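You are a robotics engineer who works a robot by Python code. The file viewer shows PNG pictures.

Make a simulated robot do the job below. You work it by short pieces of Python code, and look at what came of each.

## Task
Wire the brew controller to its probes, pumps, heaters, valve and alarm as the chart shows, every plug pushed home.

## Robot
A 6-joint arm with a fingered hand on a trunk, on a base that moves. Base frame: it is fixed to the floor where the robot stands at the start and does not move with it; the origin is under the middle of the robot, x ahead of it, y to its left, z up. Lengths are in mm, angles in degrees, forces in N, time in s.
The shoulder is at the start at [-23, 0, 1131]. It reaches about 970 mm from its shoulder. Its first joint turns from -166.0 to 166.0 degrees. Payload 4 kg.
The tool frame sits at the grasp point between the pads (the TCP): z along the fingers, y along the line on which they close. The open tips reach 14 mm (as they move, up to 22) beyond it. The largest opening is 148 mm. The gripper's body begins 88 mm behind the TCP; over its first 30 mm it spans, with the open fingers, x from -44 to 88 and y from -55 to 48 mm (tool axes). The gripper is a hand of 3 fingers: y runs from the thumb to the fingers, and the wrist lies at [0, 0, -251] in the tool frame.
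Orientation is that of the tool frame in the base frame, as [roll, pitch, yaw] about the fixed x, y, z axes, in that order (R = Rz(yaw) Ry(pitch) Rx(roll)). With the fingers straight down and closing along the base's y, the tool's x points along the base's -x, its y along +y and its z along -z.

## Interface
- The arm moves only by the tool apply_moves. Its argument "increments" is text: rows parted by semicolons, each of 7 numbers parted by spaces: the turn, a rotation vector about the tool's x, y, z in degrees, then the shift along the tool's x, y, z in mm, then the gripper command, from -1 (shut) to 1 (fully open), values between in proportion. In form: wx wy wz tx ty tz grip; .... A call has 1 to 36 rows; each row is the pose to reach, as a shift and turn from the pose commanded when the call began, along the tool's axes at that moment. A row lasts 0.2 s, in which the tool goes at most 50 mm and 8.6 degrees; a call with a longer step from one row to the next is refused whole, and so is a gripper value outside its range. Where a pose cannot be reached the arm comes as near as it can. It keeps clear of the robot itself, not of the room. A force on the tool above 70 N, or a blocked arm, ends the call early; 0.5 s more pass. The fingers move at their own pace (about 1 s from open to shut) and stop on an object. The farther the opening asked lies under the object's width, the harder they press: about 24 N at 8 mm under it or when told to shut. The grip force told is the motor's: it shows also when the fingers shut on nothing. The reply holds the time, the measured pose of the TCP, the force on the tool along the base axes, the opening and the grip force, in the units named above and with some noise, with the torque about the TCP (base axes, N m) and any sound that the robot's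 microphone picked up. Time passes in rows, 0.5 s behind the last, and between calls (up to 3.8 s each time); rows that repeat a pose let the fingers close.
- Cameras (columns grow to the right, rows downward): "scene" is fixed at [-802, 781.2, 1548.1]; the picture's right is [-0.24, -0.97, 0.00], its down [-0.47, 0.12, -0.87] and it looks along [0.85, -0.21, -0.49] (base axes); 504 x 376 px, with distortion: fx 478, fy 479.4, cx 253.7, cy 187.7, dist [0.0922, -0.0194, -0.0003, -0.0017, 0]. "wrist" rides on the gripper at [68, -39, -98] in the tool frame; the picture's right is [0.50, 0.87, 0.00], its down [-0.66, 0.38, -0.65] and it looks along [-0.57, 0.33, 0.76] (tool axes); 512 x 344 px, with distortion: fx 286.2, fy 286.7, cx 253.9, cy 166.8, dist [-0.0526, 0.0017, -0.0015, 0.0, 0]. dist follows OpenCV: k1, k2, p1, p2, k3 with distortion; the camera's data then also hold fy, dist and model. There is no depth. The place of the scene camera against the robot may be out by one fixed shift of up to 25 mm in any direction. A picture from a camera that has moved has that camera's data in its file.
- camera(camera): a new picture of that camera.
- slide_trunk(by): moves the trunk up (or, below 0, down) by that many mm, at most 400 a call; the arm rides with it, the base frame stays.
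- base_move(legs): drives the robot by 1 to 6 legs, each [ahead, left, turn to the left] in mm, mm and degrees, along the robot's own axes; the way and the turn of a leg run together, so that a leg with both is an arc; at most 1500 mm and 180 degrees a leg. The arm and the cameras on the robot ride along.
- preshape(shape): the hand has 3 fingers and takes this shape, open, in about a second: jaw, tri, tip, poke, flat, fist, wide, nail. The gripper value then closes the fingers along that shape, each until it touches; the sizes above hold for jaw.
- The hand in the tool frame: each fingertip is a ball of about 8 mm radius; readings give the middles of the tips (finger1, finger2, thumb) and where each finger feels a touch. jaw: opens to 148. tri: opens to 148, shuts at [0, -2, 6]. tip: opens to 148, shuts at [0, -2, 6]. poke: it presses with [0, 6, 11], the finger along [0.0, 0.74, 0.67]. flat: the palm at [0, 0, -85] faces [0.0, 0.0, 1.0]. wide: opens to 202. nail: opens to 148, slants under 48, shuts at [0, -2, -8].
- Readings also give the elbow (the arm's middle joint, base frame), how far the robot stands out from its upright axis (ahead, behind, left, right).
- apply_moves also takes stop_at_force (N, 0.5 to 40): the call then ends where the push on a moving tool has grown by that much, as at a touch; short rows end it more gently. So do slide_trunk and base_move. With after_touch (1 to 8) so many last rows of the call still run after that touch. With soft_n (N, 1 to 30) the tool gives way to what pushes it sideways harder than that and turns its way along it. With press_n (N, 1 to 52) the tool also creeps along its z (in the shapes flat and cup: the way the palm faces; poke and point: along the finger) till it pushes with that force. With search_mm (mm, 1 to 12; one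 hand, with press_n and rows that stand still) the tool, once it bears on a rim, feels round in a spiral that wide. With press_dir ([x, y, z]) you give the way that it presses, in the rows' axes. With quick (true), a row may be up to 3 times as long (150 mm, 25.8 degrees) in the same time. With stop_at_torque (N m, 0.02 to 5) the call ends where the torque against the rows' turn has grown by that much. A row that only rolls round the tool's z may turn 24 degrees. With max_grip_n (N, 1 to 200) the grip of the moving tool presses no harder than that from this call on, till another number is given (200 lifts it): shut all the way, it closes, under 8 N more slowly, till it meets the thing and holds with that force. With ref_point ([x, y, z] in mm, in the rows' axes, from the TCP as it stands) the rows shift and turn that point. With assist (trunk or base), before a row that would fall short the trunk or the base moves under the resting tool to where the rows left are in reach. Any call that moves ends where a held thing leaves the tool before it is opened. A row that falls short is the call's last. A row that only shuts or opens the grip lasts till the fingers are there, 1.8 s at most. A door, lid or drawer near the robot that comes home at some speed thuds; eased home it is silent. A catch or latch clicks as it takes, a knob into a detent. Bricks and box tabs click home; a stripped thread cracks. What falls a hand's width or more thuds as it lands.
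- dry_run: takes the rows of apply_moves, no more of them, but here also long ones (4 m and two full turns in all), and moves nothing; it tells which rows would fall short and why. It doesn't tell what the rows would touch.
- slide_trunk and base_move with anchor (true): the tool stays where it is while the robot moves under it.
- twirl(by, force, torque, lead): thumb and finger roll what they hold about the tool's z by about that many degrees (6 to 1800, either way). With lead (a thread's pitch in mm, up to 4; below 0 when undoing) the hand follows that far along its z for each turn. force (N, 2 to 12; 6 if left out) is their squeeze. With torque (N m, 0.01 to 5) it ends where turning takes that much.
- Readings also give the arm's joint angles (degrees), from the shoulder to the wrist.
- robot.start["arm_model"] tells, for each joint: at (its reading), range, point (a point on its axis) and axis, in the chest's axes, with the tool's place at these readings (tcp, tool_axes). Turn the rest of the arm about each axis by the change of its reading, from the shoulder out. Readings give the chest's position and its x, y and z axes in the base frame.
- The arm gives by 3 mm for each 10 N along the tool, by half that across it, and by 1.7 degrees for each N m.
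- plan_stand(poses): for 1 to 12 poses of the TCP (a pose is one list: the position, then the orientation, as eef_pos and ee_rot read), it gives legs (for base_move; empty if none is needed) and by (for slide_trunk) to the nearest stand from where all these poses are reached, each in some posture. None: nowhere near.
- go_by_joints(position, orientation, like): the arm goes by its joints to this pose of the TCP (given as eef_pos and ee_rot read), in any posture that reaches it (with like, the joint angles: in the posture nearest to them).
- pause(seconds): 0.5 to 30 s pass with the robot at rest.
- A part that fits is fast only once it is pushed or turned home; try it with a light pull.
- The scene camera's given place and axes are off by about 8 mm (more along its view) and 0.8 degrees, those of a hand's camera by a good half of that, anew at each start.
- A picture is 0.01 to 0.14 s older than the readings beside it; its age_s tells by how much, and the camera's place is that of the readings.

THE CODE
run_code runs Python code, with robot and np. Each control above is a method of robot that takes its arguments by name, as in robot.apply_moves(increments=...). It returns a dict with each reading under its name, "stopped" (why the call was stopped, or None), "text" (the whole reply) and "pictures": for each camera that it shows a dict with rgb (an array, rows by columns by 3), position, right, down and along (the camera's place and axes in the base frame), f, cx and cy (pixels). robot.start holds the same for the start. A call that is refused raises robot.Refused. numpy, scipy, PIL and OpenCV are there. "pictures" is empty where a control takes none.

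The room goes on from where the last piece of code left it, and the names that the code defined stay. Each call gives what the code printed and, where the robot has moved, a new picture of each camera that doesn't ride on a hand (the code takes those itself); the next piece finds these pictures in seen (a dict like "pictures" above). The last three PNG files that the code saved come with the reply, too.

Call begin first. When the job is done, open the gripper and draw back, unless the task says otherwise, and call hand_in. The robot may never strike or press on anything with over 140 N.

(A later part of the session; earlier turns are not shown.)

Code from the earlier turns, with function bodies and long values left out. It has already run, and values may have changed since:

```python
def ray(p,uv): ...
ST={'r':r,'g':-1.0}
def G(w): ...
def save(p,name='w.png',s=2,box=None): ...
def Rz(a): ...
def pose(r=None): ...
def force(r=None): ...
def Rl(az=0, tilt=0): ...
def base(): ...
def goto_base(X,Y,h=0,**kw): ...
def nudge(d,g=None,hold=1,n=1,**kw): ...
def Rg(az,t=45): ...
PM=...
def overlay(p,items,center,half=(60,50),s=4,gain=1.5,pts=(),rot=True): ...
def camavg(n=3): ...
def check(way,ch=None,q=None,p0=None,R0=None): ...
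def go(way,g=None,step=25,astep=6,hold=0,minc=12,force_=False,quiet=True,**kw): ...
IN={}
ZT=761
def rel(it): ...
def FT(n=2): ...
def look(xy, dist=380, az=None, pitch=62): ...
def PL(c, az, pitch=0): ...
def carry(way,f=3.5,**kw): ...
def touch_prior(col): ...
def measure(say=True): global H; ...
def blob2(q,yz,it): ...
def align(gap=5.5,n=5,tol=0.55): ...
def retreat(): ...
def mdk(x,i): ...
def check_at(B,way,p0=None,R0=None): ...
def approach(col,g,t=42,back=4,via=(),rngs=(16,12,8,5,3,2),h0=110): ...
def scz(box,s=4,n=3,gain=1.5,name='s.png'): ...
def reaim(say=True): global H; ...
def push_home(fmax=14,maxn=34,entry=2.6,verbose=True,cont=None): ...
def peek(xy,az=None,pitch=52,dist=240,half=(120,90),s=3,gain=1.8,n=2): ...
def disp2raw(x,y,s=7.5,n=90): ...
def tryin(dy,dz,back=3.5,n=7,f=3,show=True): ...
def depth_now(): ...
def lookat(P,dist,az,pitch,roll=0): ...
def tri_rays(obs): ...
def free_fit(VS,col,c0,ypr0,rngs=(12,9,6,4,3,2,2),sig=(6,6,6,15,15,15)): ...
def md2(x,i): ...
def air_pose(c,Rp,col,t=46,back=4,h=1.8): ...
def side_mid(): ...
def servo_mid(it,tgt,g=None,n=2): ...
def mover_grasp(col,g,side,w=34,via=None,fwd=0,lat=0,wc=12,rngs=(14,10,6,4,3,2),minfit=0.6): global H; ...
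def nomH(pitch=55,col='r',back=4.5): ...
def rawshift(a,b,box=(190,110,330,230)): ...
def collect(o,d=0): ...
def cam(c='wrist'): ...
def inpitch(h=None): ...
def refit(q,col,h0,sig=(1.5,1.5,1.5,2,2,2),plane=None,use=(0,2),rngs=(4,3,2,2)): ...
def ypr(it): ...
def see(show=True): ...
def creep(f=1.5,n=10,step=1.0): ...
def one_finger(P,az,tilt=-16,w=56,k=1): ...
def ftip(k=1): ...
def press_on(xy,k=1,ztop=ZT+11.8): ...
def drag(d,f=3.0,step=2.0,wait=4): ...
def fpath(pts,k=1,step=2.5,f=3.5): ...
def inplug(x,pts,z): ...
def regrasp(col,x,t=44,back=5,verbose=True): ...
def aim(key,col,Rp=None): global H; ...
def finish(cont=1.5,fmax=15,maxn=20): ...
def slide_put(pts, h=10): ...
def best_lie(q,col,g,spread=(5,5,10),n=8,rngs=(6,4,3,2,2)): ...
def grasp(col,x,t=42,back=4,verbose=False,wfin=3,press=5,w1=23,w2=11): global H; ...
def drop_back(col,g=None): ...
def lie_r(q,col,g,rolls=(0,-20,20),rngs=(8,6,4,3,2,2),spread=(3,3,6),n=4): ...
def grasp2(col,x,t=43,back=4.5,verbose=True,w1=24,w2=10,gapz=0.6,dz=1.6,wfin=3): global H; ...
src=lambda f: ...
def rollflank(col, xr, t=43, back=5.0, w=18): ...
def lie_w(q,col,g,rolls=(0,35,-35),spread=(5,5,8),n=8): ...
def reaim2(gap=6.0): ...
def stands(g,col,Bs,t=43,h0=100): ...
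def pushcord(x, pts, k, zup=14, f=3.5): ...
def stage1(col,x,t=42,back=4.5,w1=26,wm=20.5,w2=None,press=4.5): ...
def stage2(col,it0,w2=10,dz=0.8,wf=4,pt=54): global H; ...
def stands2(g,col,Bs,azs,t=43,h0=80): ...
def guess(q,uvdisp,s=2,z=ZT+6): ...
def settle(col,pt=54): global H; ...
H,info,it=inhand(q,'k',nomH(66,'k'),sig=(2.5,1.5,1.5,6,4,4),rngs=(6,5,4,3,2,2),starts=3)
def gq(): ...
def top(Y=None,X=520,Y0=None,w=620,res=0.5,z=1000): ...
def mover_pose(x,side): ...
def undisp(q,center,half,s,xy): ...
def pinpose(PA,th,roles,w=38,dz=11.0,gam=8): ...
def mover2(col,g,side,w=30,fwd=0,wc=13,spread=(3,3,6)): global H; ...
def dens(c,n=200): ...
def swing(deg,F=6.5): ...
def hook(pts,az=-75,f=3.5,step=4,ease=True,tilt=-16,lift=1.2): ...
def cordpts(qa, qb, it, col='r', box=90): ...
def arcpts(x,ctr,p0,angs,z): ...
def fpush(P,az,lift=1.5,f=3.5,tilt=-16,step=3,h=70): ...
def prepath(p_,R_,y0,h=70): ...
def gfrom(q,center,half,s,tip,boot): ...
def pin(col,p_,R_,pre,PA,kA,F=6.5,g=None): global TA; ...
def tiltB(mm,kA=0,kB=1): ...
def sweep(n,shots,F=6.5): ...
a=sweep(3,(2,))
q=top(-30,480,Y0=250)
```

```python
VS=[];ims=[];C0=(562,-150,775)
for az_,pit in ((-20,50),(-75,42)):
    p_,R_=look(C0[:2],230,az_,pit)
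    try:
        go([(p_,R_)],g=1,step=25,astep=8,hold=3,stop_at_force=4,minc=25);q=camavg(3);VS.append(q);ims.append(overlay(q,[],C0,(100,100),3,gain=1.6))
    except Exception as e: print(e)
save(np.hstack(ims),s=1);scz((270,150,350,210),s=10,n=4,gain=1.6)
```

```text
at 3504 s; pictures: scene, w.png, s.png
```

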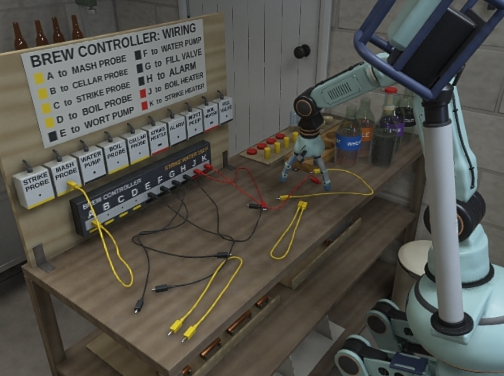

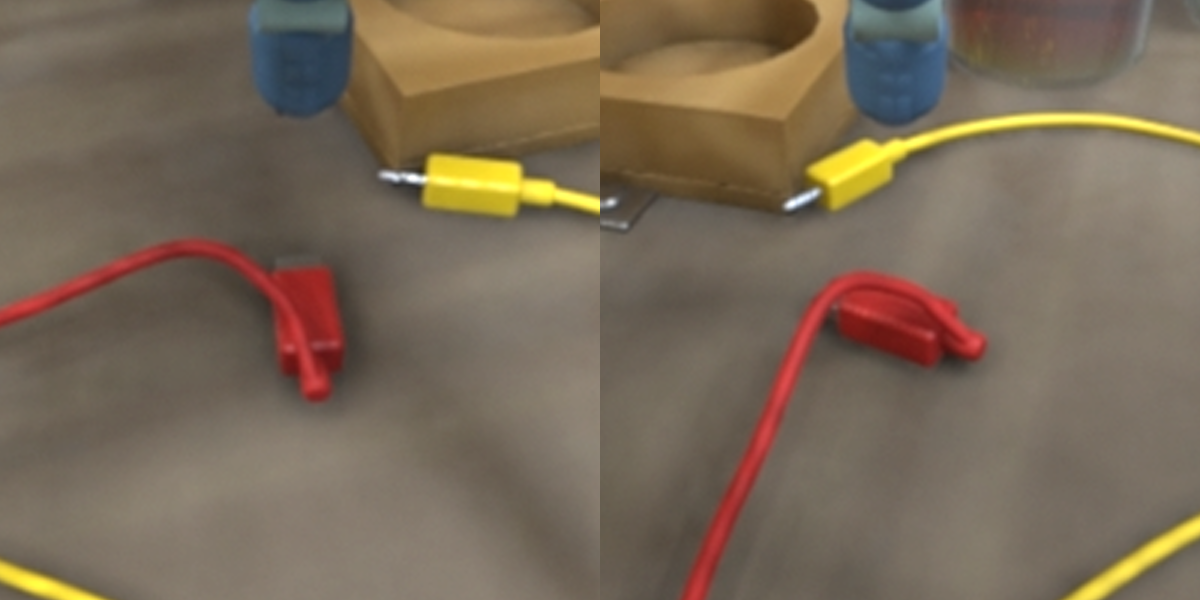

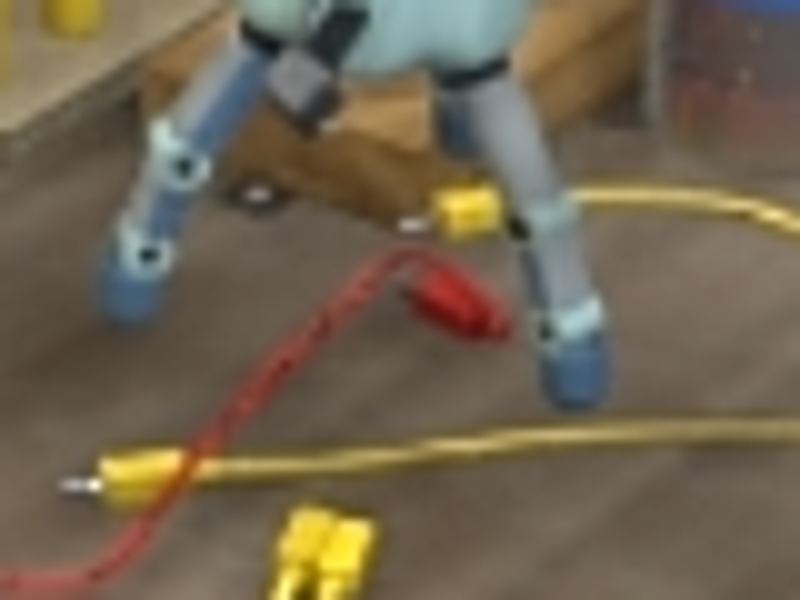

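```python
g=gfrom(VS[0],C0,(100,100),3,(298,258),(316,392));print(g)
xs=[lie_w(q_,'r',g,rolls=(0,),n=6,spread=(2,2,4))[0] for q_ in VS];xr=np.mean(xs,0);az=xr[2]
def tri_cord(qa,ca,qb,cb,C0,half,s,x):
    ra=[ray(qa,undisp(qa,C0,half,s,p_)) for p_ in dens(ca)]
    for p3 in cb:
        o3,d3=ray(qb,undisp(qb,C0,half,s,p3));best=None
        for o2,d2 in ra:
            A=np.c_[d2,-d3];t,*_=np.linalg.lstsq(A,o3-o2,rcond=None);P=o2+t[0]*d2;e=np.linalg.norm(P-o3-t[1]*d3)
            if best is None or e<best[0]: best=(e,P)
        print(round(best[0],1),(Rz(x[2]).T@(best[1]-np.r_[x[:2],ZT])).round(1))
tri_cord(VS[0],[(315,385),(300,335),(275,292),(235,258),(190,246),(130,263),(60,296),(0,317)],VS[1],[(365,335),(330,303),(275,281),(235,290),(208,330),(175,410),(140,490)],C0,(100,100),3,xr)
```

```text
[ 560.52 -152.07  -14.23]
lie [ 561.  -152.1  -13.2   -1.3] 0.97 0.08 34
lie [ 561.7 -149.1  -13.7  -18.4] 1.0 0.03 43
0.0 [-41.3  56.1  61.7]
0.1 [-29.9  45.   55.5]
0.0 [-11.   31.1  43.8]
0.0 [ 2.6 25.2 32.1]
0.1 [ 2.1 37.  29.7]
0.1 [-1.8 55.7 24.3]
0.2 [  82.4  -16.7 -132.9]
at 3504 s; pictures: none, as the robot has not moved
```

```python
exec(src(pin).replace('g=G(38)','g=G(WP[0])').replace('def pin(','def pin('),globals());WP=[48]
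xr=np.r_[561.2,-151.5,-13.4];az=xr[2];roles=(1,2,0);kw=dict(w=48,dz=11.5,gam=6)
PA=np.r_[xr[:2]+(Rz(az)@[7,-1.5,0])[:2],ZT+19.8]
p_,R_=pinpose(PA,az+70,roles,**kw);yaw,pre=prepath(p_,R_,-75,h=80)
print(yaw,check(pre+[pinpose(PA,az+t,roles,**kw) for t in range(70,200,25)]))
save(pin('r',p_,R_,pre,PA,1,g=xr[:3]),s=1.2)
```

```text
-153.54251170787285 {'air': 141, 'amber': 286, 'stout': 394, 'pale': 200, 'wheat': 106, 'panel': 156, 'table': 25, 'lim': 29, 'j6': 34, 'err': np.float64(0.3), 'q': array([ 21.,   2., 116.,  23.,  42., -68.])}
lie [ 562.8 -153.5  -12.8    0. ] 0.96 0.13 48
  tips [array([61.5,  9.4, 13.4]), array([ 7.6, -0.7, 13.7]), array([26.8, 50.4,  2. ])] touch [None, array([4.9, 1. , 3.6]), None] F [0.38 0.89 7.38] w 47.3 0.2
at 3524 s; pictures: scene, w.png
```

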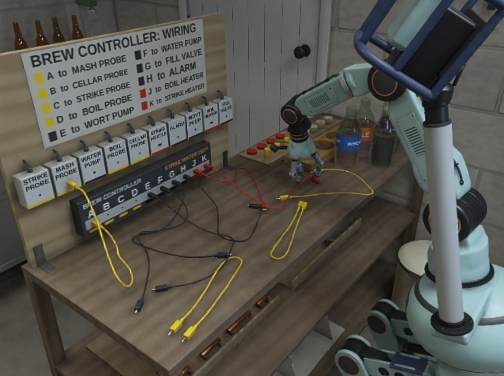

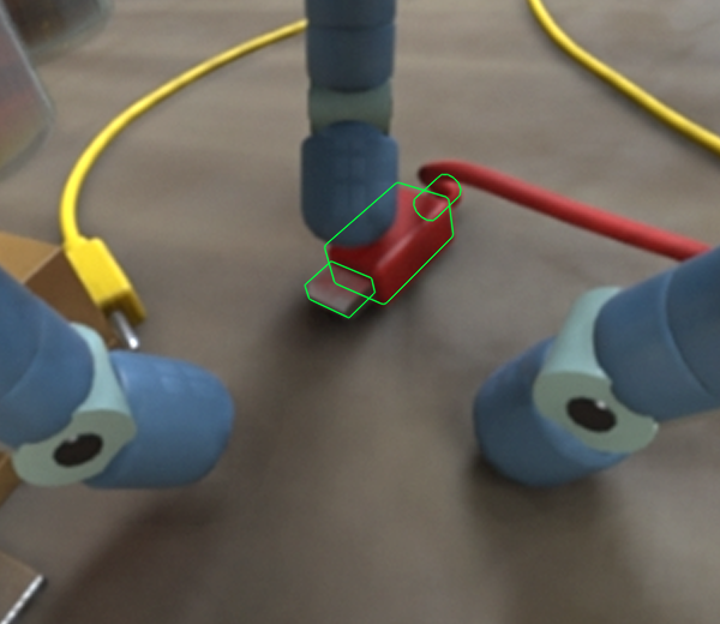

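```python
tiltB(-0.8,1,2)
def sweep(n,shots,F=6.5,kA=0,kB=1):
    ims=[]
    for i in range(n):
        swing(12,F);print(i,ftip(kA).round(1),ftip(kB).round(1),force().round(1),[v is not None for v in (ST['r'].get('touch') or [None]*3)])
        if i in shots: q=camavg(1);ims.append(overlay(q,[],q['tcp'],(140,130),2,gain=1.6))
    return np.hstack(ims)
save(sweep(7,(2,4,6),kA=1,kB=2),s=1);scz((270,150,350,210),s=10,n=3,gain=1.6)
```

```text
0 [ 570.7 -156.3  782.6] [ 590.6 -106.1  771.4] [0.9 1.  7.4] [False, True, False]
1 [ 571.1 -156.4  781.7] [ 580.4 -103.1  770.5] [1.  0.1 5.6] [False, True, False]
2 [ 569.7 -155.9  780.6] [ 567.8 -102.4  769.8] [0.5 1.4 7.2] [False, True, False]
3 [ 569.7 -155.6  782. ] [ 556.1 -103.   770.8] [-0.2  1.2  8. ] [False, True, False]
4 [ 569.3 -157.   782.1] [ 545.  -108.3  771. ] [0.4 0.5 6. ] [False, True, False]
5 [ 568.8 -156.8  781.6] [ 534.9 -114.5  770.8] [0.2 0.5 3. ] [False, True, False]
6 [ 569.7 -156.9  780.4] [ 527.7 -122.8  769.5] [-2.1 -0.1  6.7] [False, True, False]
at 3533 s; pictures: scene, w.png, s.png
```

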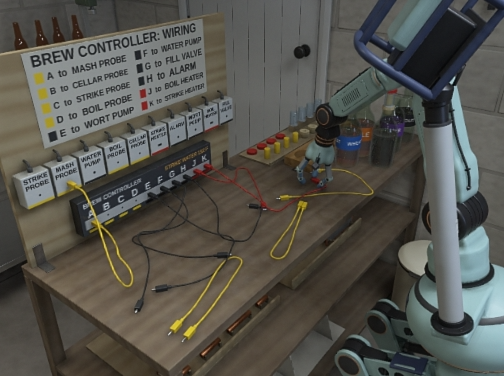

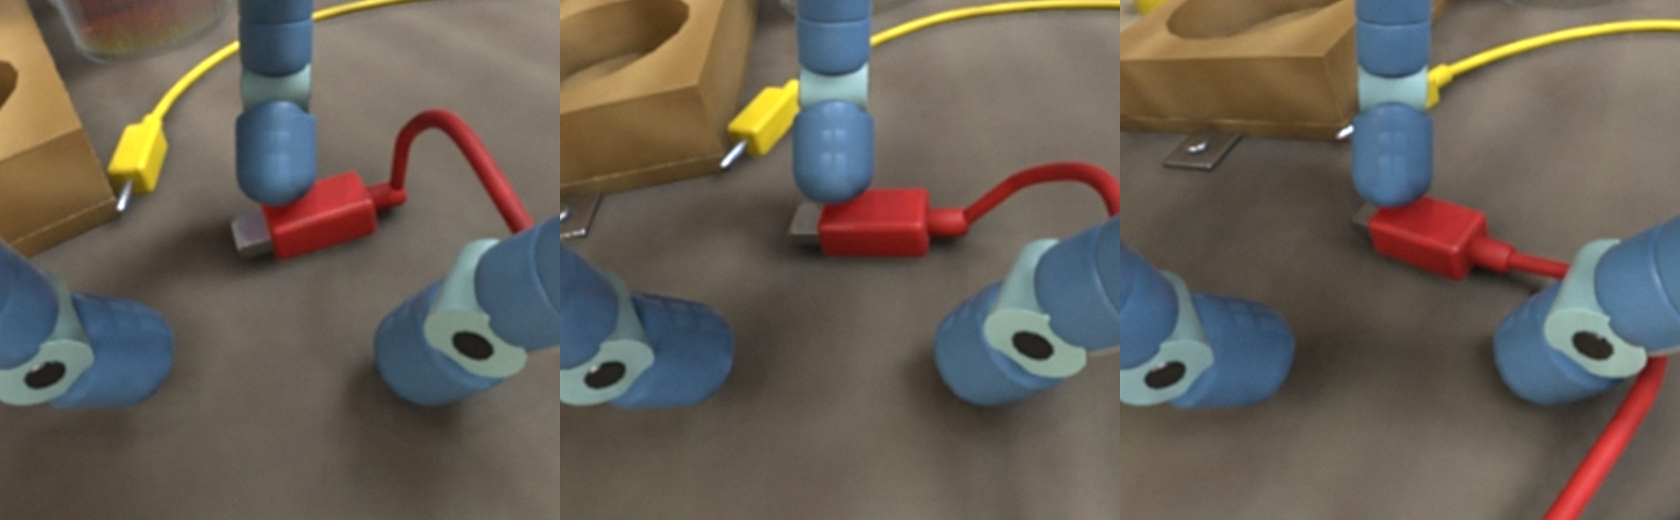

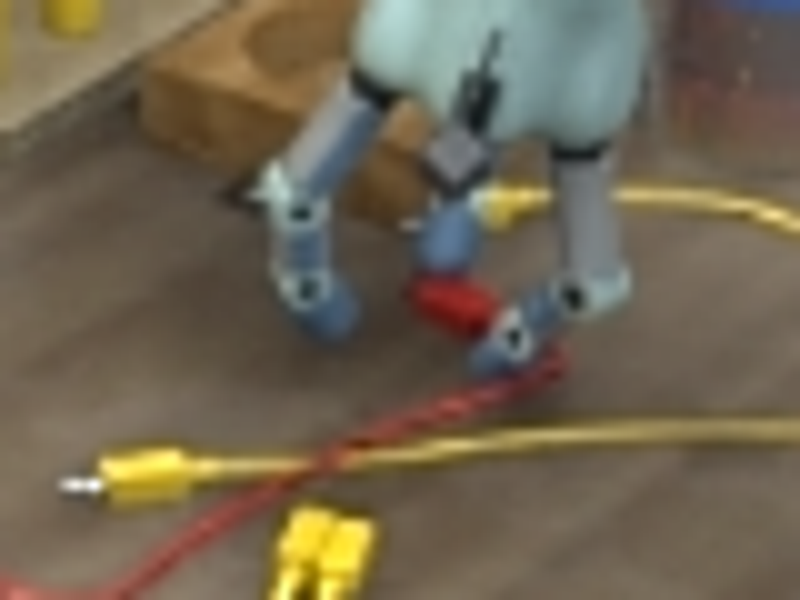

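```python
ims=[]
for d in (12,10): swing(d)
q=camavg(1);ims.append(overlay(q,[],q['tcp'],(140,130),2,gain=1.6))
for i in range(6):
    swing(-12)
    if i in (2,5): q=camavg(1);ims.append(overlay(q,[],q['tcp'],(140,130),2,gain=1.6))
print(force());save(np.hstack(ims),s=1);scz((270,150,350,210),s=10,n=3,gain=1.6)
```

```text
[ 2.02 -1.3   5.7 ]
at 3542 s; pictures: scene, w.png, s.png
```

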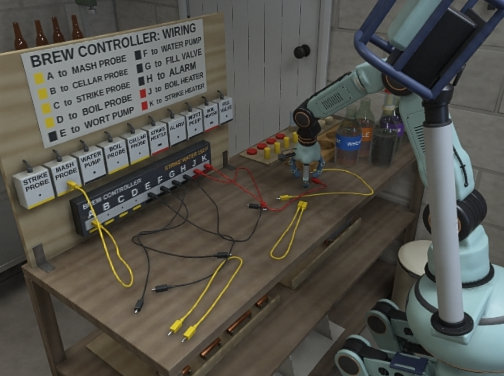

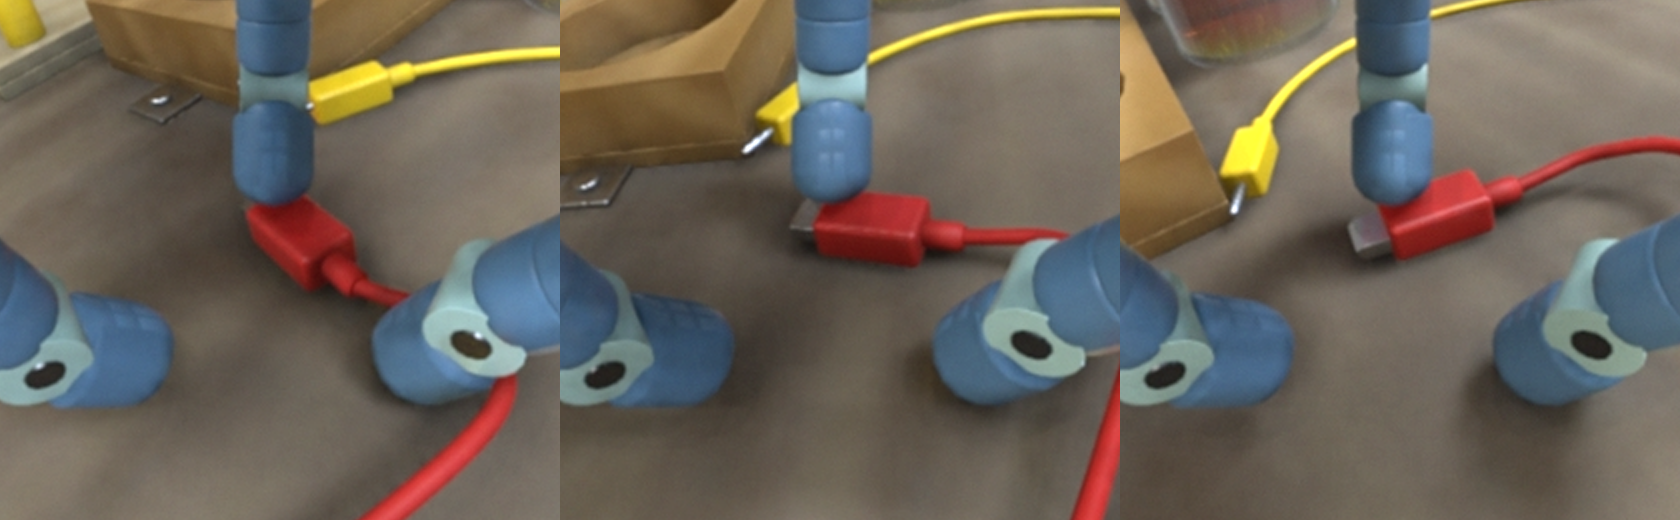

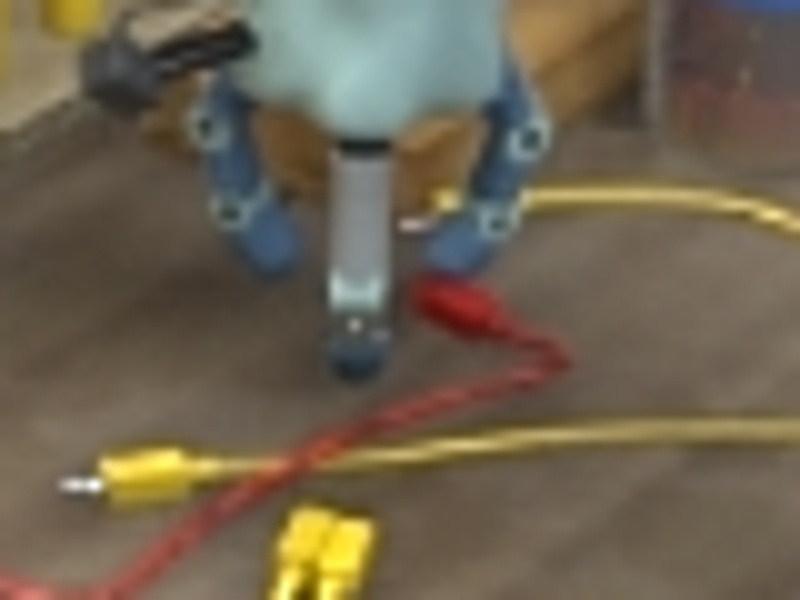

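```python
nudge([0,0,4],n=4,hold=2);nudge([0,0,40],n=4,hold=2);q=camavg(2)
try: x1,info,it1=lie_w(q,'r',xr[:3],rolls=(0,),n=10,spread=(6,6,8))
except Exception as e: print(e)
save(overlay(q,[it1],it1[1],(200,150),2,gain=1.6),s=1)
stands(x1[:3],'r',[tuple(base()[:2]),(60,-38),(60,40),(30,-38)],h0=80)
```

```text
lie [ 563.7 -151.   -13.4   15.2] 1.0 0.01 57
(np.float64(101.82815387913234), np.float64(-38.67139870198318)) {'panel': 224, 'table': 11, 'lim': 0, 'j6': 3, 'err': np.float64(0.2), 'q': array([  15.,   -4.,  139.,  165.,   12., -103.])}
(60, -38) {'panel': 260, 'table': 11, 'lim': -5, 'j6': 2, 'err': np.float64(0.3), 'q': array([  13.,    0.,  132.,  169.,    9., -107.])}
(60, 40) {'panel': 260, 'table': 11, 'lim': 19, 'j6': 12, 'err': np.float64(0.2), 'q': array([ 26.,   4., 128., 121.,  14., -66.])}
(30, -38) {'panel': 283, 'table': 11, 'lim': -9, 'j6': 1, 'err': np.float64(0.3), 'q': array([  12.,    3.,  127.,  173.,    7., -110.])}
at 3545 s; pictures: scene, w.png
```

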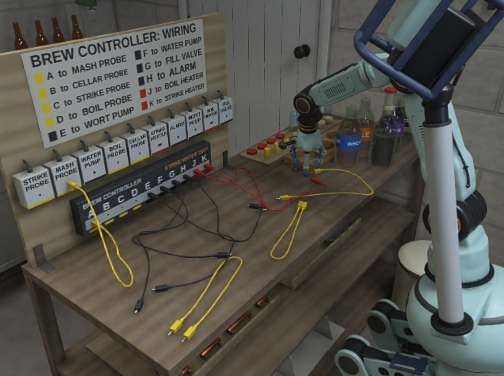

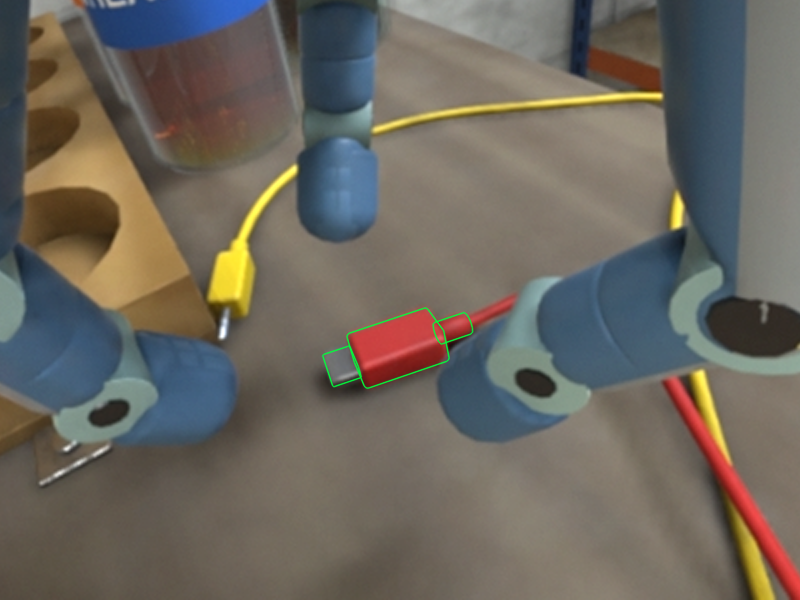

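```python
p,R=pose();go([(p+[-20,20,80],R),((520,-60,930),Rl(-70,0))],g=G(70),step=25,astep=8)
stands(x1[:3],'r',[(70,85),(50,100)],h0=80)
goto_base(66,88)
x,a=approach('r',x1[:3],t=42,back=5,via=[((530,-110,900),Rg(-10,25))],h0=80)
q=camavg(3);xr,info,itr=lie_w(q,'r',x,rolls=(0,),spread=(1,1,2),n=2)
save(np.vstack([a,np.pad(overlay(q,[itr],itr[1],(256,150),2,gain=1.6),((0,0),(0,a.shape[1]-1024),(0,0)))]),s=1)
```

```text
(70, 85) {'panel': 283, 'table': 11, 'lim': 21, 'j6': 18, 'err': np.float64(0.3), 'q': array([ 33.,   6., 126., 109.,  19., -58.])}
(50, 100) {'panel': 283, 'table': 11, 'lim': 25, 'j6': 18, 'err': np.float64(0.3), 'q': array([ 33.,   9., 121., 103.,  19., -53.])}
base [69.63 85.98  0.25]
far [ 562.1  -153.44  -12.36] 1.0 0.02
near [ 562.37 -151.72  -12.51] 1.0 0.04
lie [ 562.3 -151.5  -12.5   -3.1] 1.0 0.05 71
at 3555 s; pictures: scene, w.png
```

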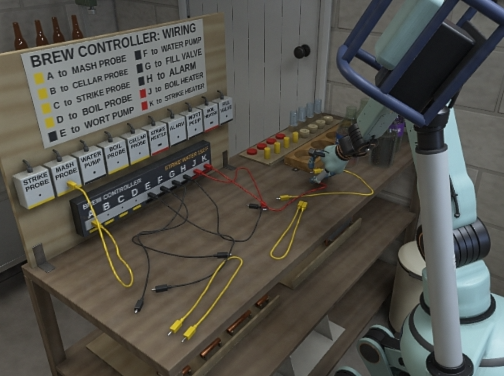

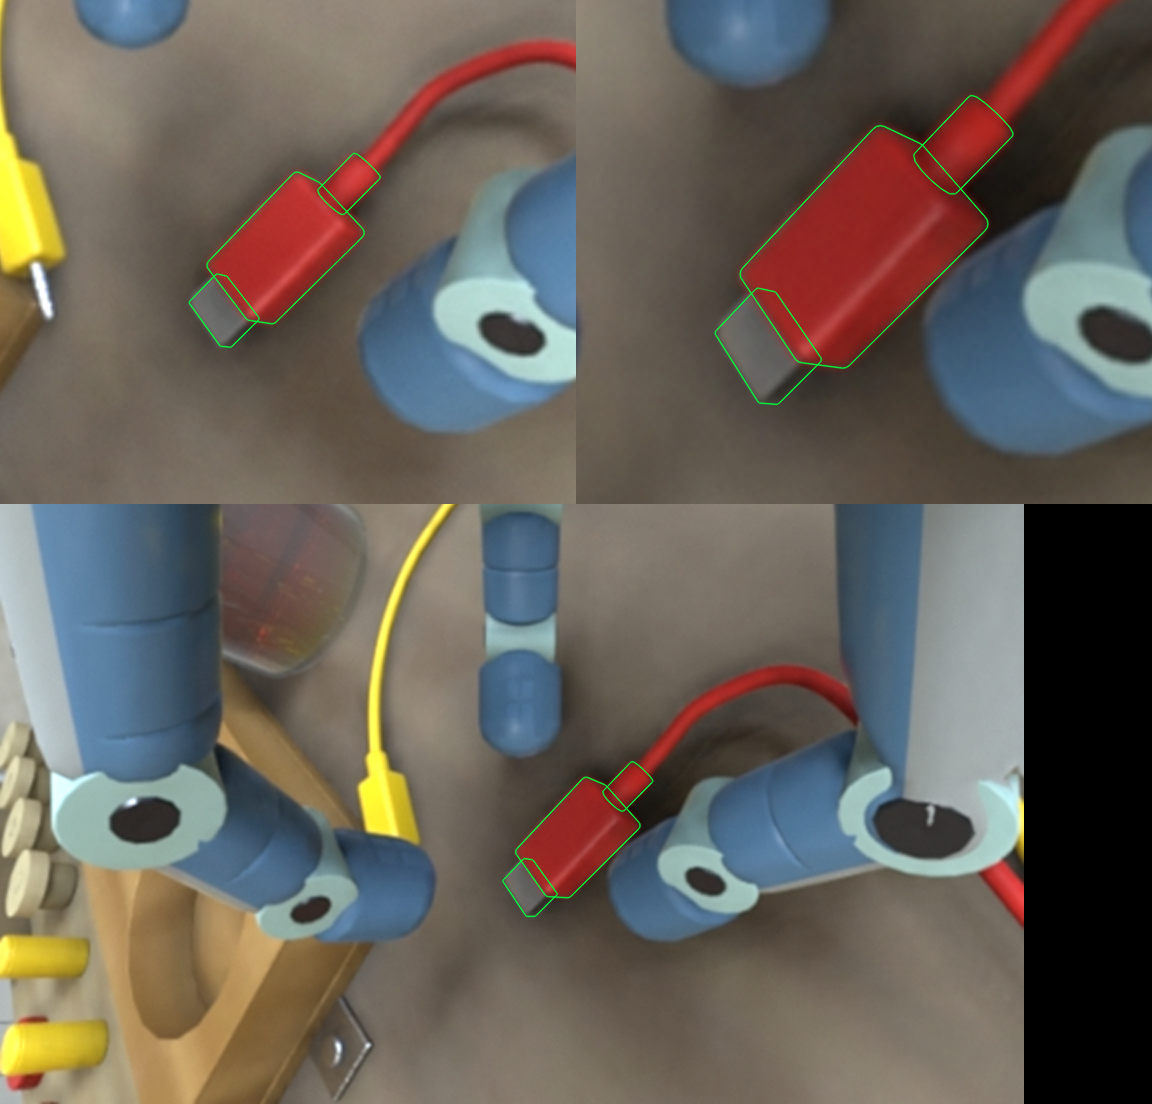

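```python
def stage2(col,it0,w2=10,dz=0.8,wf=4,pt=54):
    global H
    dw=(PM[col]['W']-12.3)*1.155
    nudge([0,0,-dz],g=G(w2+dw),hold=4);rel(it0);gq()
    if ST['r']['grip_force']<14: nudge([0,0,0],g=G(w2-3.5+dw),hold=4);rel(it0);gq();wf=min(wf,w2-6.6)
    p,Rm=pose();H=(Rm.T@(it0[1]-p),Rm.T@it0[2])
    nudge([0,0,10],n=4,hold=2);gq()
    nudge([0,0,0],g=G(wf+dw),hold=5);nudge([0,0,8],n=2,hold=2);sep,D=gq();r=ST['r']
    IN['good']=bool(sep>=21.7+dw*0.8 and D>=8.7 and r['grip_width']>=10.5+dw*0.6 and r['grip_force']>13)
    print('GOOD' if IN['good'] else 'WEAK')
    return settle(col,pt)
it0=stage1('r',xr,back=5);q=camavg(2);a0=overlay(q,[it0],it0[1],(56,56),5,gain=1.6);a=stage2('r',it0);save(np.hstack([a0,a]),s=1)
```

```text
tips [array([15.3, -1.2, 26.7]), array([-10.6, -19.3,   3.3]), array([-10.3,  19.5,   3.9])] touch [None, None, array([-7.7, 18.2, -6.4])] F [ 0.21 -0.54  0.8 ] w 29.7 0.1
  tips [array([13.1, -0.3, 21.8]), array([ -9.3, -17.7,   2. ]), array([-10.6,  16.9,   3.2])] touch [None, None, array([-7.6, 15.4, -7.5])] F [1.07 0.67 5.18] w 24.8 0.0
  tips [array([ 0.4, -0.1, 14. ]), array([ -8.2, -14.6,   1.5]), array([-8.7, 11.6,  2.9])] touch [None, array([-8.4, -9.2,  1. ]), array([-8.7,  7.6, -0.2])] F [-0.12 -0.04  1.72] w 16.7 5.5
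grip: sep 26.3 D 14.8 w 16.7 F 5.5 [False, True, True]
  tips [array([-4.8,  0. , 14.6]), array([ -9.3, -14.8,   2.9]), array([-8.7, 11.8,  2.9])] touch [array([-3.1, -2.3,  3.9]), array([-8.8, -9.4,  2.8]), array([-8.8,  7.4,  1.8])] F [-0.11  0.1   1.82] w 15.8 11.4
grip: sep 26.6 D 12.5 w 15.8 F 11.4 [True, True, True]
grip: sep 26.6 D 10.6 w 15.1 F 10.9 [True, True, True]
grip: sep 25.4 D 9.9 w 15.7 F 17.0 [True, True, True]
GOOD
  try 51 pitch 51.4 [ 1.9  0.9 -0.2  0.4  0.4 -1.6] 0.75 0.19 30
  try 58 pitch 52.2 [ 2.1  1.   1.2  1.2 -5.8 -2.1] 0.76 0.13 32
  try 64 pitch 60.1 [ 0.9  0.5 -0.5 -0.7 -3.6 -4.1] 0.66 0.05 22
pitch 52.2
  tips [array([-10.8,  -0. ,  12.8]), array([-10.2, -13.9,   3.4]), array([-10.3,  11.5,   3.6])] touch [array([-4.5,  1.2,  6. ]), array([-9.6, -9.1,  3.1]), array([-9.9,  7.3,  3.6])] F [0.03 0.01 0.11] w 14.7 16.9
at 3572 s; pictures: scene, w.png
```

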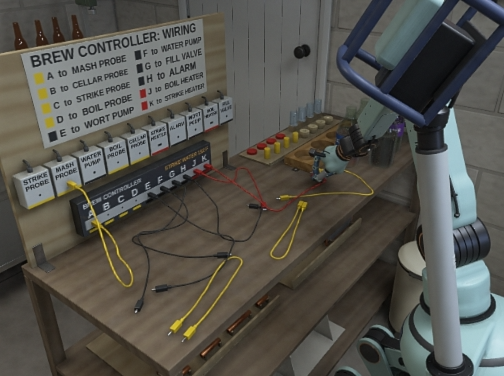

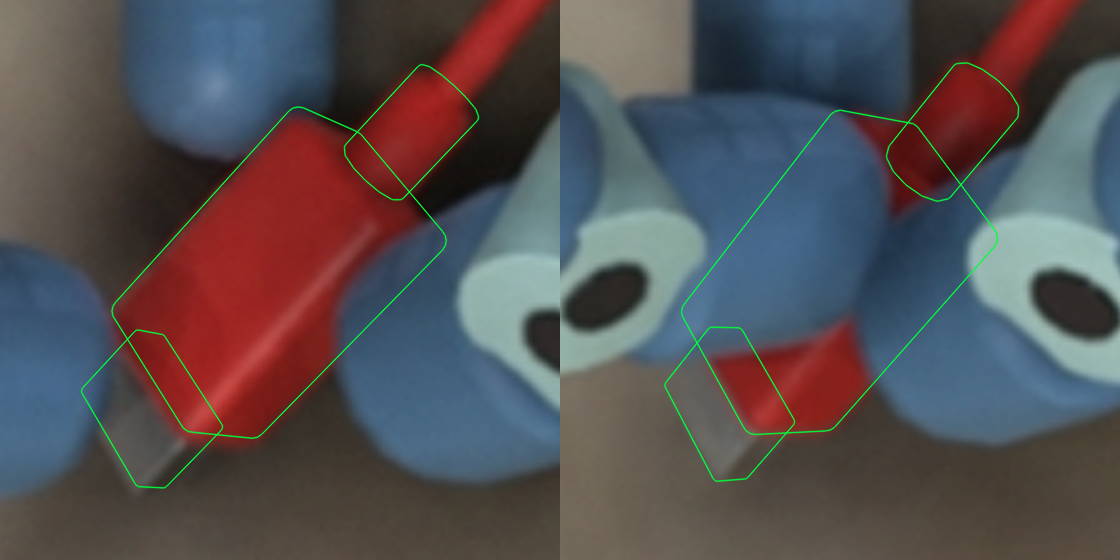

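```python
carry([PL((560,-135,815),-8,12),PL((585,-80,850),-3,22)],quiet=False);gq()
way=[PL((630,10,890),0,28),PL((670,110,925),0,28),PL((710,200,955),0,20),PL((750,250,972),0,6)];print(check(way))
carry(way[:2]);gq();scz((160,130,330,260),s=5)
```

```text
{'air': 192, 'amber': 328, 'stout': 439, 'pale': 228, 'wheat': 125, 'panel': 252, 'table': 44, 'lim': 24, 'j6': 21, 'err': np.float64(0.2), 'q': array([ 26.,   0., 109.,  33.,  34.,  13.])}
grip: sep 24.9 D 10.9 w 15.4 F 16.7 [True, True, True]
{'air': 260, 'amber': 402, 'stout': 514, 'pale': 302, 'wheat': 198, 'panel': 102, 'table': 111, 'lim': 40, 'j6': 34, 'err': np.float64(0.0), 'q': array([-20.,  11.,  80., -30.,  34.,  94.])}
grip: sep 25.0 D 10.3 w 15.3 F 17.0 [True, True, True]
at 3586 s; pictures: scene, s.png
```

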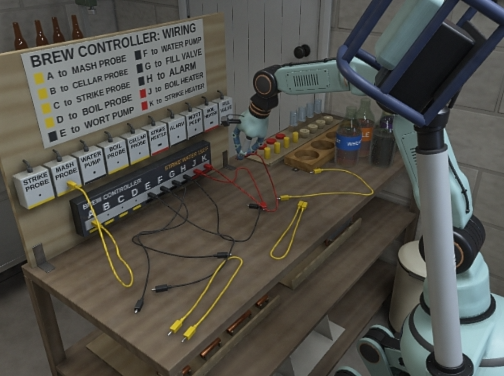

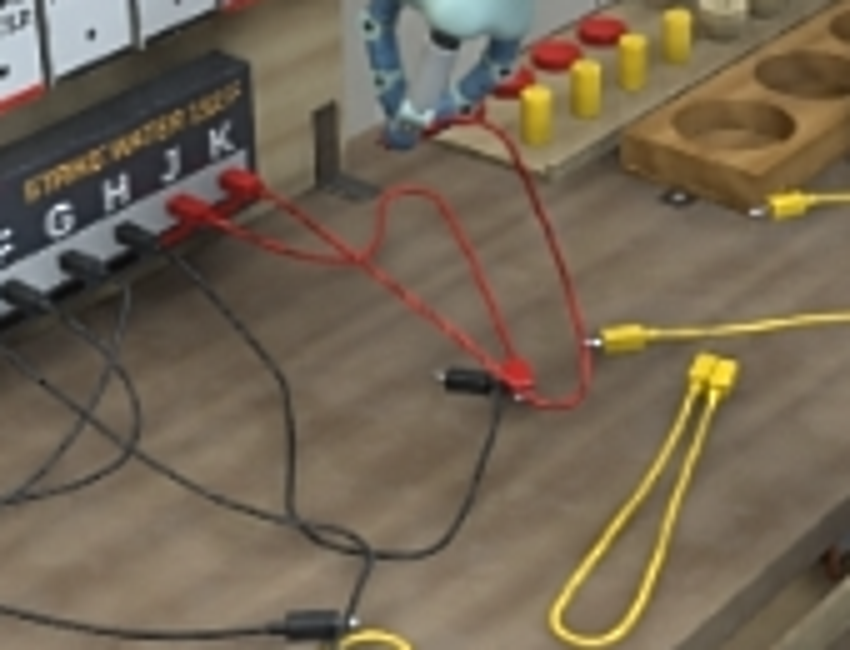

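```python
carry(way[2:]+[PL((780,260,975),0,0)],f=3);gq();print(force());scz((140,120,310,250),s=5)
a=aim('STRIKE HEATER','r');gq();save(a,s=1.2)
```

```text
grip: sep 25.0 D 10.3 w 15.5 F 17.0 [True, True, True]
[-1.1   0.21 -0.3 ]
refit [ 0.4 -0.4 -0.4  0.6 -0.1  1.4] 1.0 pitch 52.1
hole [259.71 965.72] map [259.71 964.76]
hole [260.   965.58] tip->hole [8.05 0.79 0.66]
hole [261.12 966.54] tip->hole [5.28 0.7  1.23]
hole [259.82 967.05] tip->hole [ 6.38 -0.54 -0.33]
hole [260.77 965.87] tip->hole [ 7.89 -0.14 -1.04]
grip: sep 25.9 D 10.2 w 15.1 F 16.6 [True, True, True]
at 3602 s; pictures: scene, s.png, w.png
```

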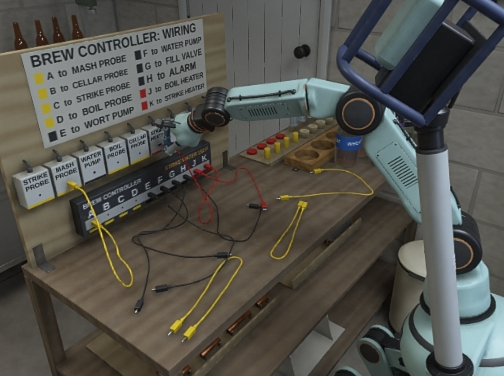

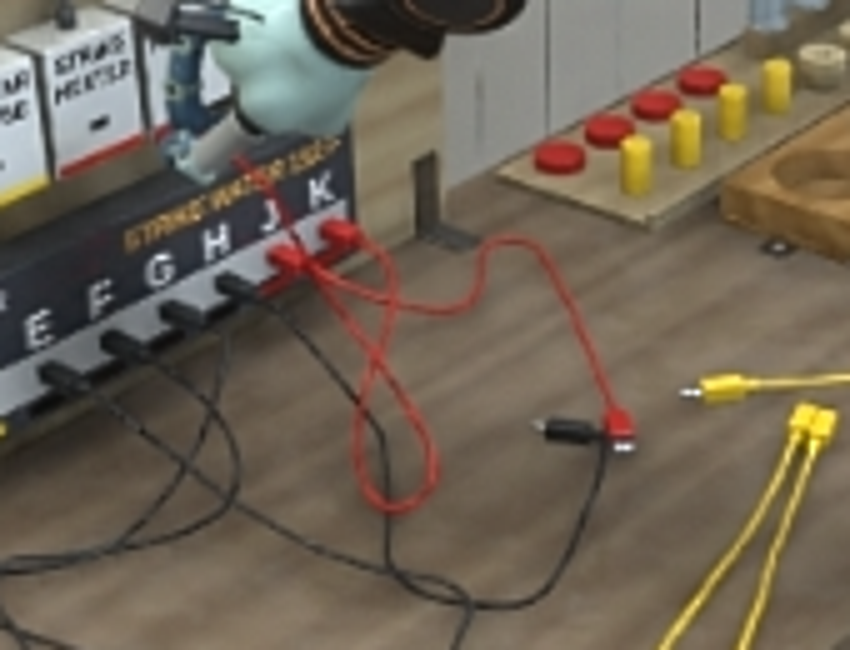

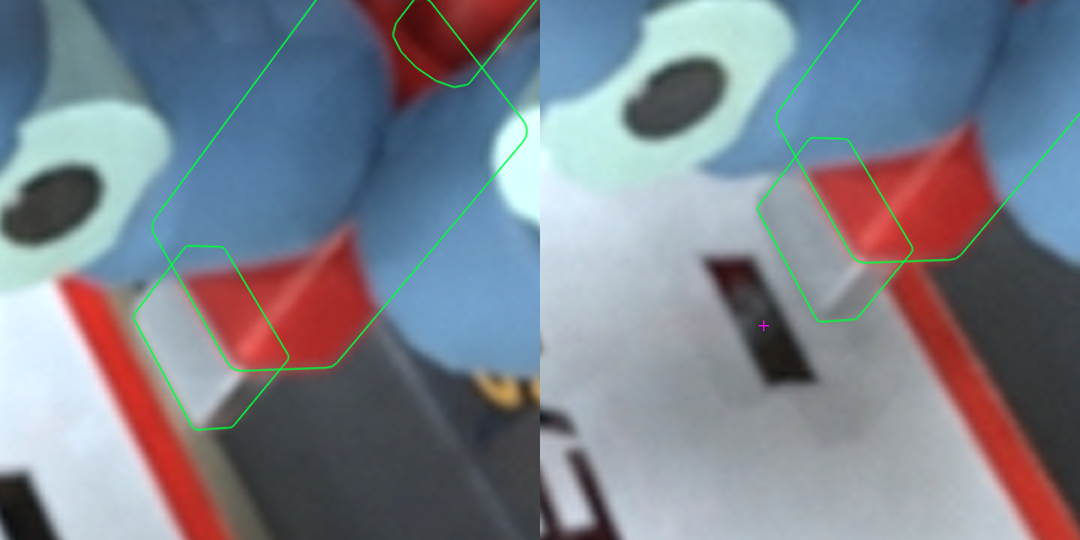

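```python
see();d1=IN['d3'].copy();see();d=(d1+IN['d3'])/2;IN['hole']=IN['hb'];nudge([0,d[1]*0.8,d[2]*0.8],hold=2)
b_=creep(n=12);gq();save(b_,s=1.2)
```

```text
hole [260.76 965.86] tip->hole [ 7.89 -0.15 -1.04]
hole [260.77 965.87] tip->hole [ 7.89 -0.13 -1.04]
steps 10 F [-1.8   0.12  0.42] model tip [853.48 260.21 964.98]
grip: sep 26.4 D 9.1 w 15.7 F 16.3 [True, True, True]
at 3620 s; pictures: scene, w.png
```

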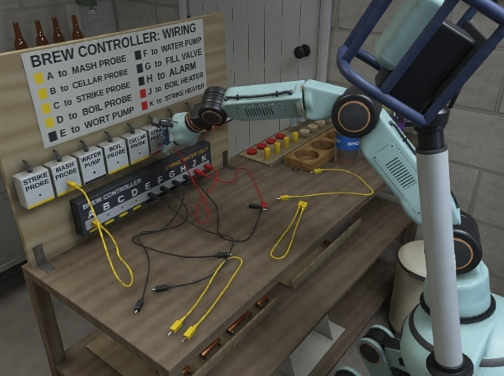

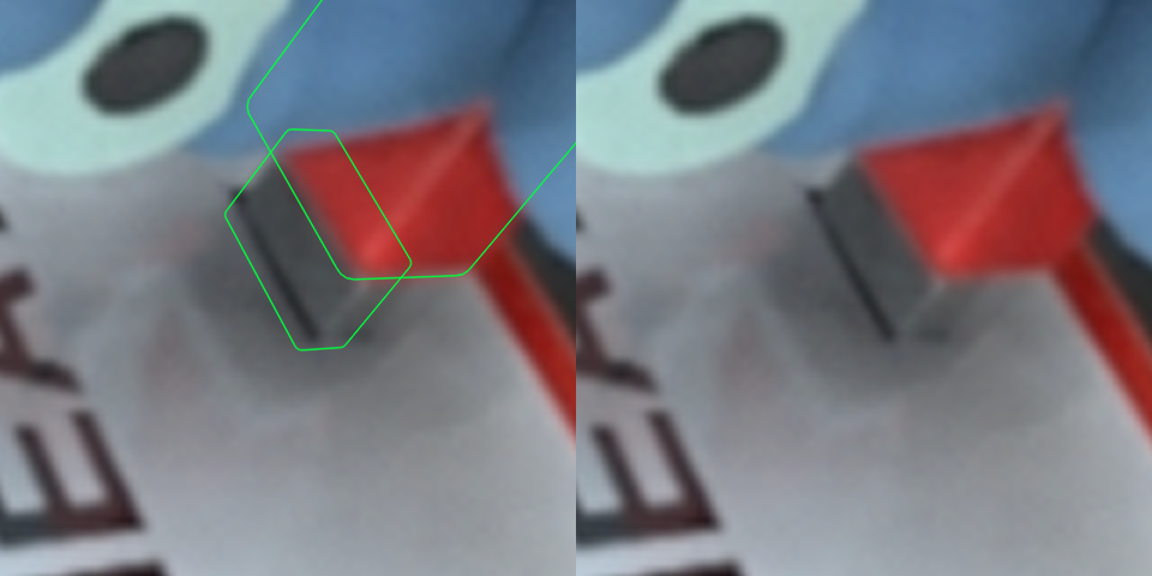

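```python
finish(2.5,fmax=14);print(IN['ok'])
```

```text
3.6 F[-2.6 -0.   0.3] M[14.  3.] 
 3.9 F[-3.8 -0.3  0.5] M[ 2. 16.] 
 5.1 F[-5.6 -0.3  0.7] M[14. 23.] 
 5.4 F[-6.2  0.4  0.9] M[-11. -24.] 
 5.9 F[-7.4 -0.1  1.2] M[ -2. -31.] 
 7.0 F[-10.4  -0.7   1.6] M[-17. -33.] 
 7.5 F[-10.9  -1.4   1.8] M[16.  3.] 
10.4 F[-8.2 -1.4  1.2] M[ 10. -25.] 
11.0 F[-8.8 -1.5  1.4] M[-16.  -2.] 
11.2 F[-11.   -2.7   1.5] M[-24.  30.] 
11.8 F[-12.4  -1.8   1.4] M[-20.  11.]  gap 0.6 (0.91)
12.1 F[-15.6  -1.7   2.4] M[-15.  58.]  gap 0.5 (1.00)
gap 0.554034507320921 0.95 [-0.2 -2.4  1.3] [-15.85  -1.67   2.46]
opened [0.03 0.04 0.26] [[35.1, 20.1, -1.9], None, None]
gap -0.3 [260.13 964.04  -0.57   0.35  -3.24] hole [260.41 965.34] 8.9 0.93 0.05 0.42
True
at 3651 s; pictures: scene, w.png
```

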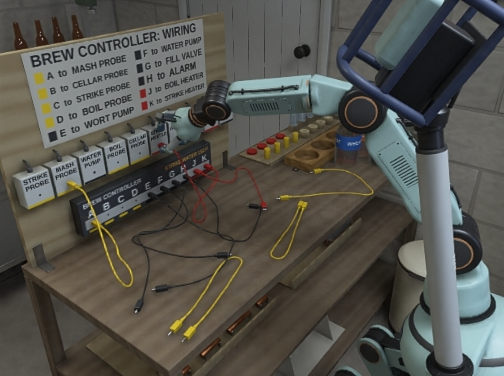

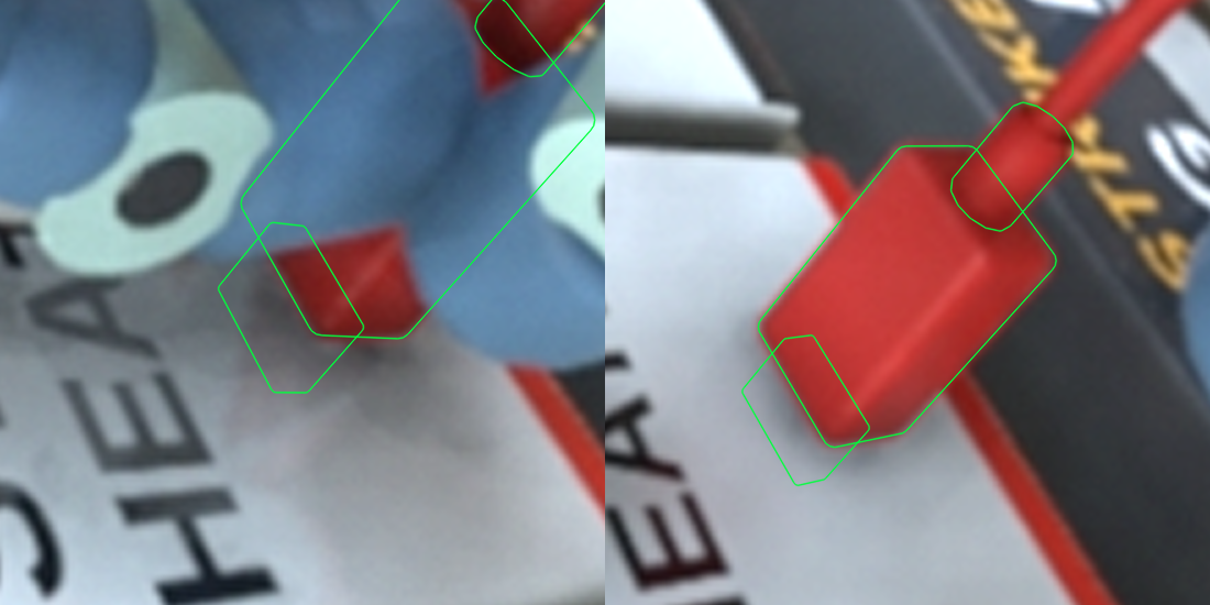

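```python
def retreat():
    p,R=pose()
    go([(p+[-25,0,35],R),((min(p[0]-120,690),p[1],max(p[2]+60,1030)),R)],step=20)
    b=base();go([((560,(p[1]+b[1])/2,1030),Rg(20,15))],g=1,step=35)
retreat();q=top(100,500)
```

```text
at 3659 s; pictures: scene, o.png
```

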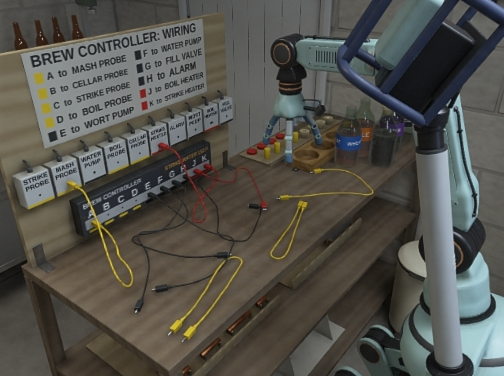

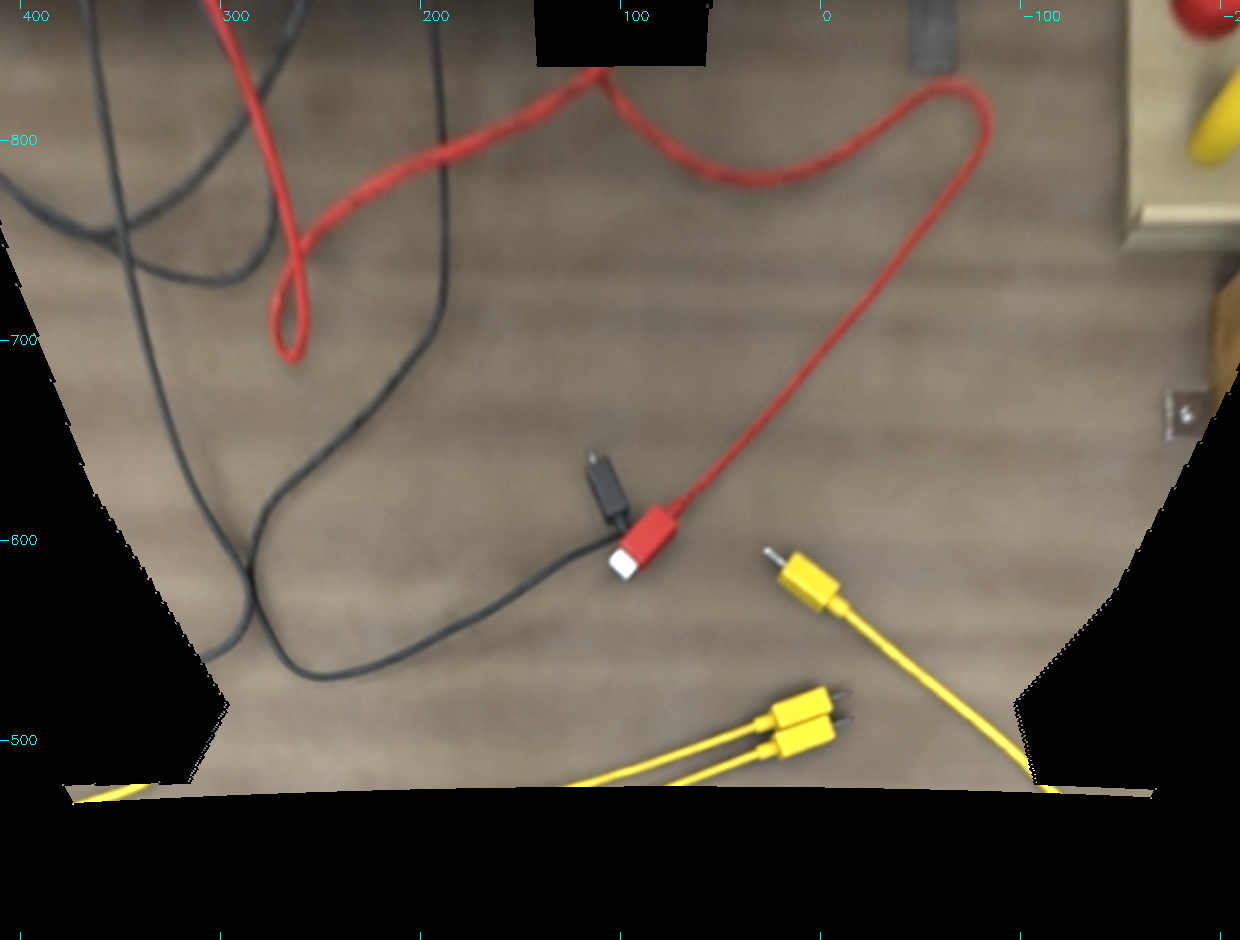

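```python
q0=q
xk,info,itk=lie_w(q0,'k',(625,107,22),rolls=(0,),n=6,spread=(2,2,4))
stands((602,86,135),'r',[(106,-38),(106,40),(106,120)],h0=70)
P=inplug(xk,[(5,-19),(7,-10),(14,10),(26,36)],769)
fpush(P,-50);d=P[-2]-P[-1];nudge(d/np.linalg.norm(d)*22,n=8,hold=0);nudge([0,0,60],n=4,hold=1)
q=top(100,500)
```

```text
lie [621.2 105.7  22.9   0.8] 0.9 0.08 18
(106, -38) {'panel': 57, 'table': 11, 'lim': 11, 'j6': 73, 'err': np.float64(0.0), 'q': array([  1.,  36.,  66.,  29.,  96., -81.])}
(106, 40) {'panel': 57, 'table': 11, 'lim': 7, 'j6': 76, 'err': np.float64(0.0), 'q': array([  8.,  37.,  65.,  27., 100., -87.])}
(106, 120) {'panel': 57, 'table': 11, 'lim': 1, 'j6': 79, 'err': np.float64(0.0), 'q': array([ 15.,  41.,  59.,  24., 105., -93.])}
z 8.584938121158189 [0.   0.24 0.34]
None [631.17 151.57 769.2 ] [-0.51  0.65 -0.2 ]
at 3684 s; pictures: scene, o.png
```

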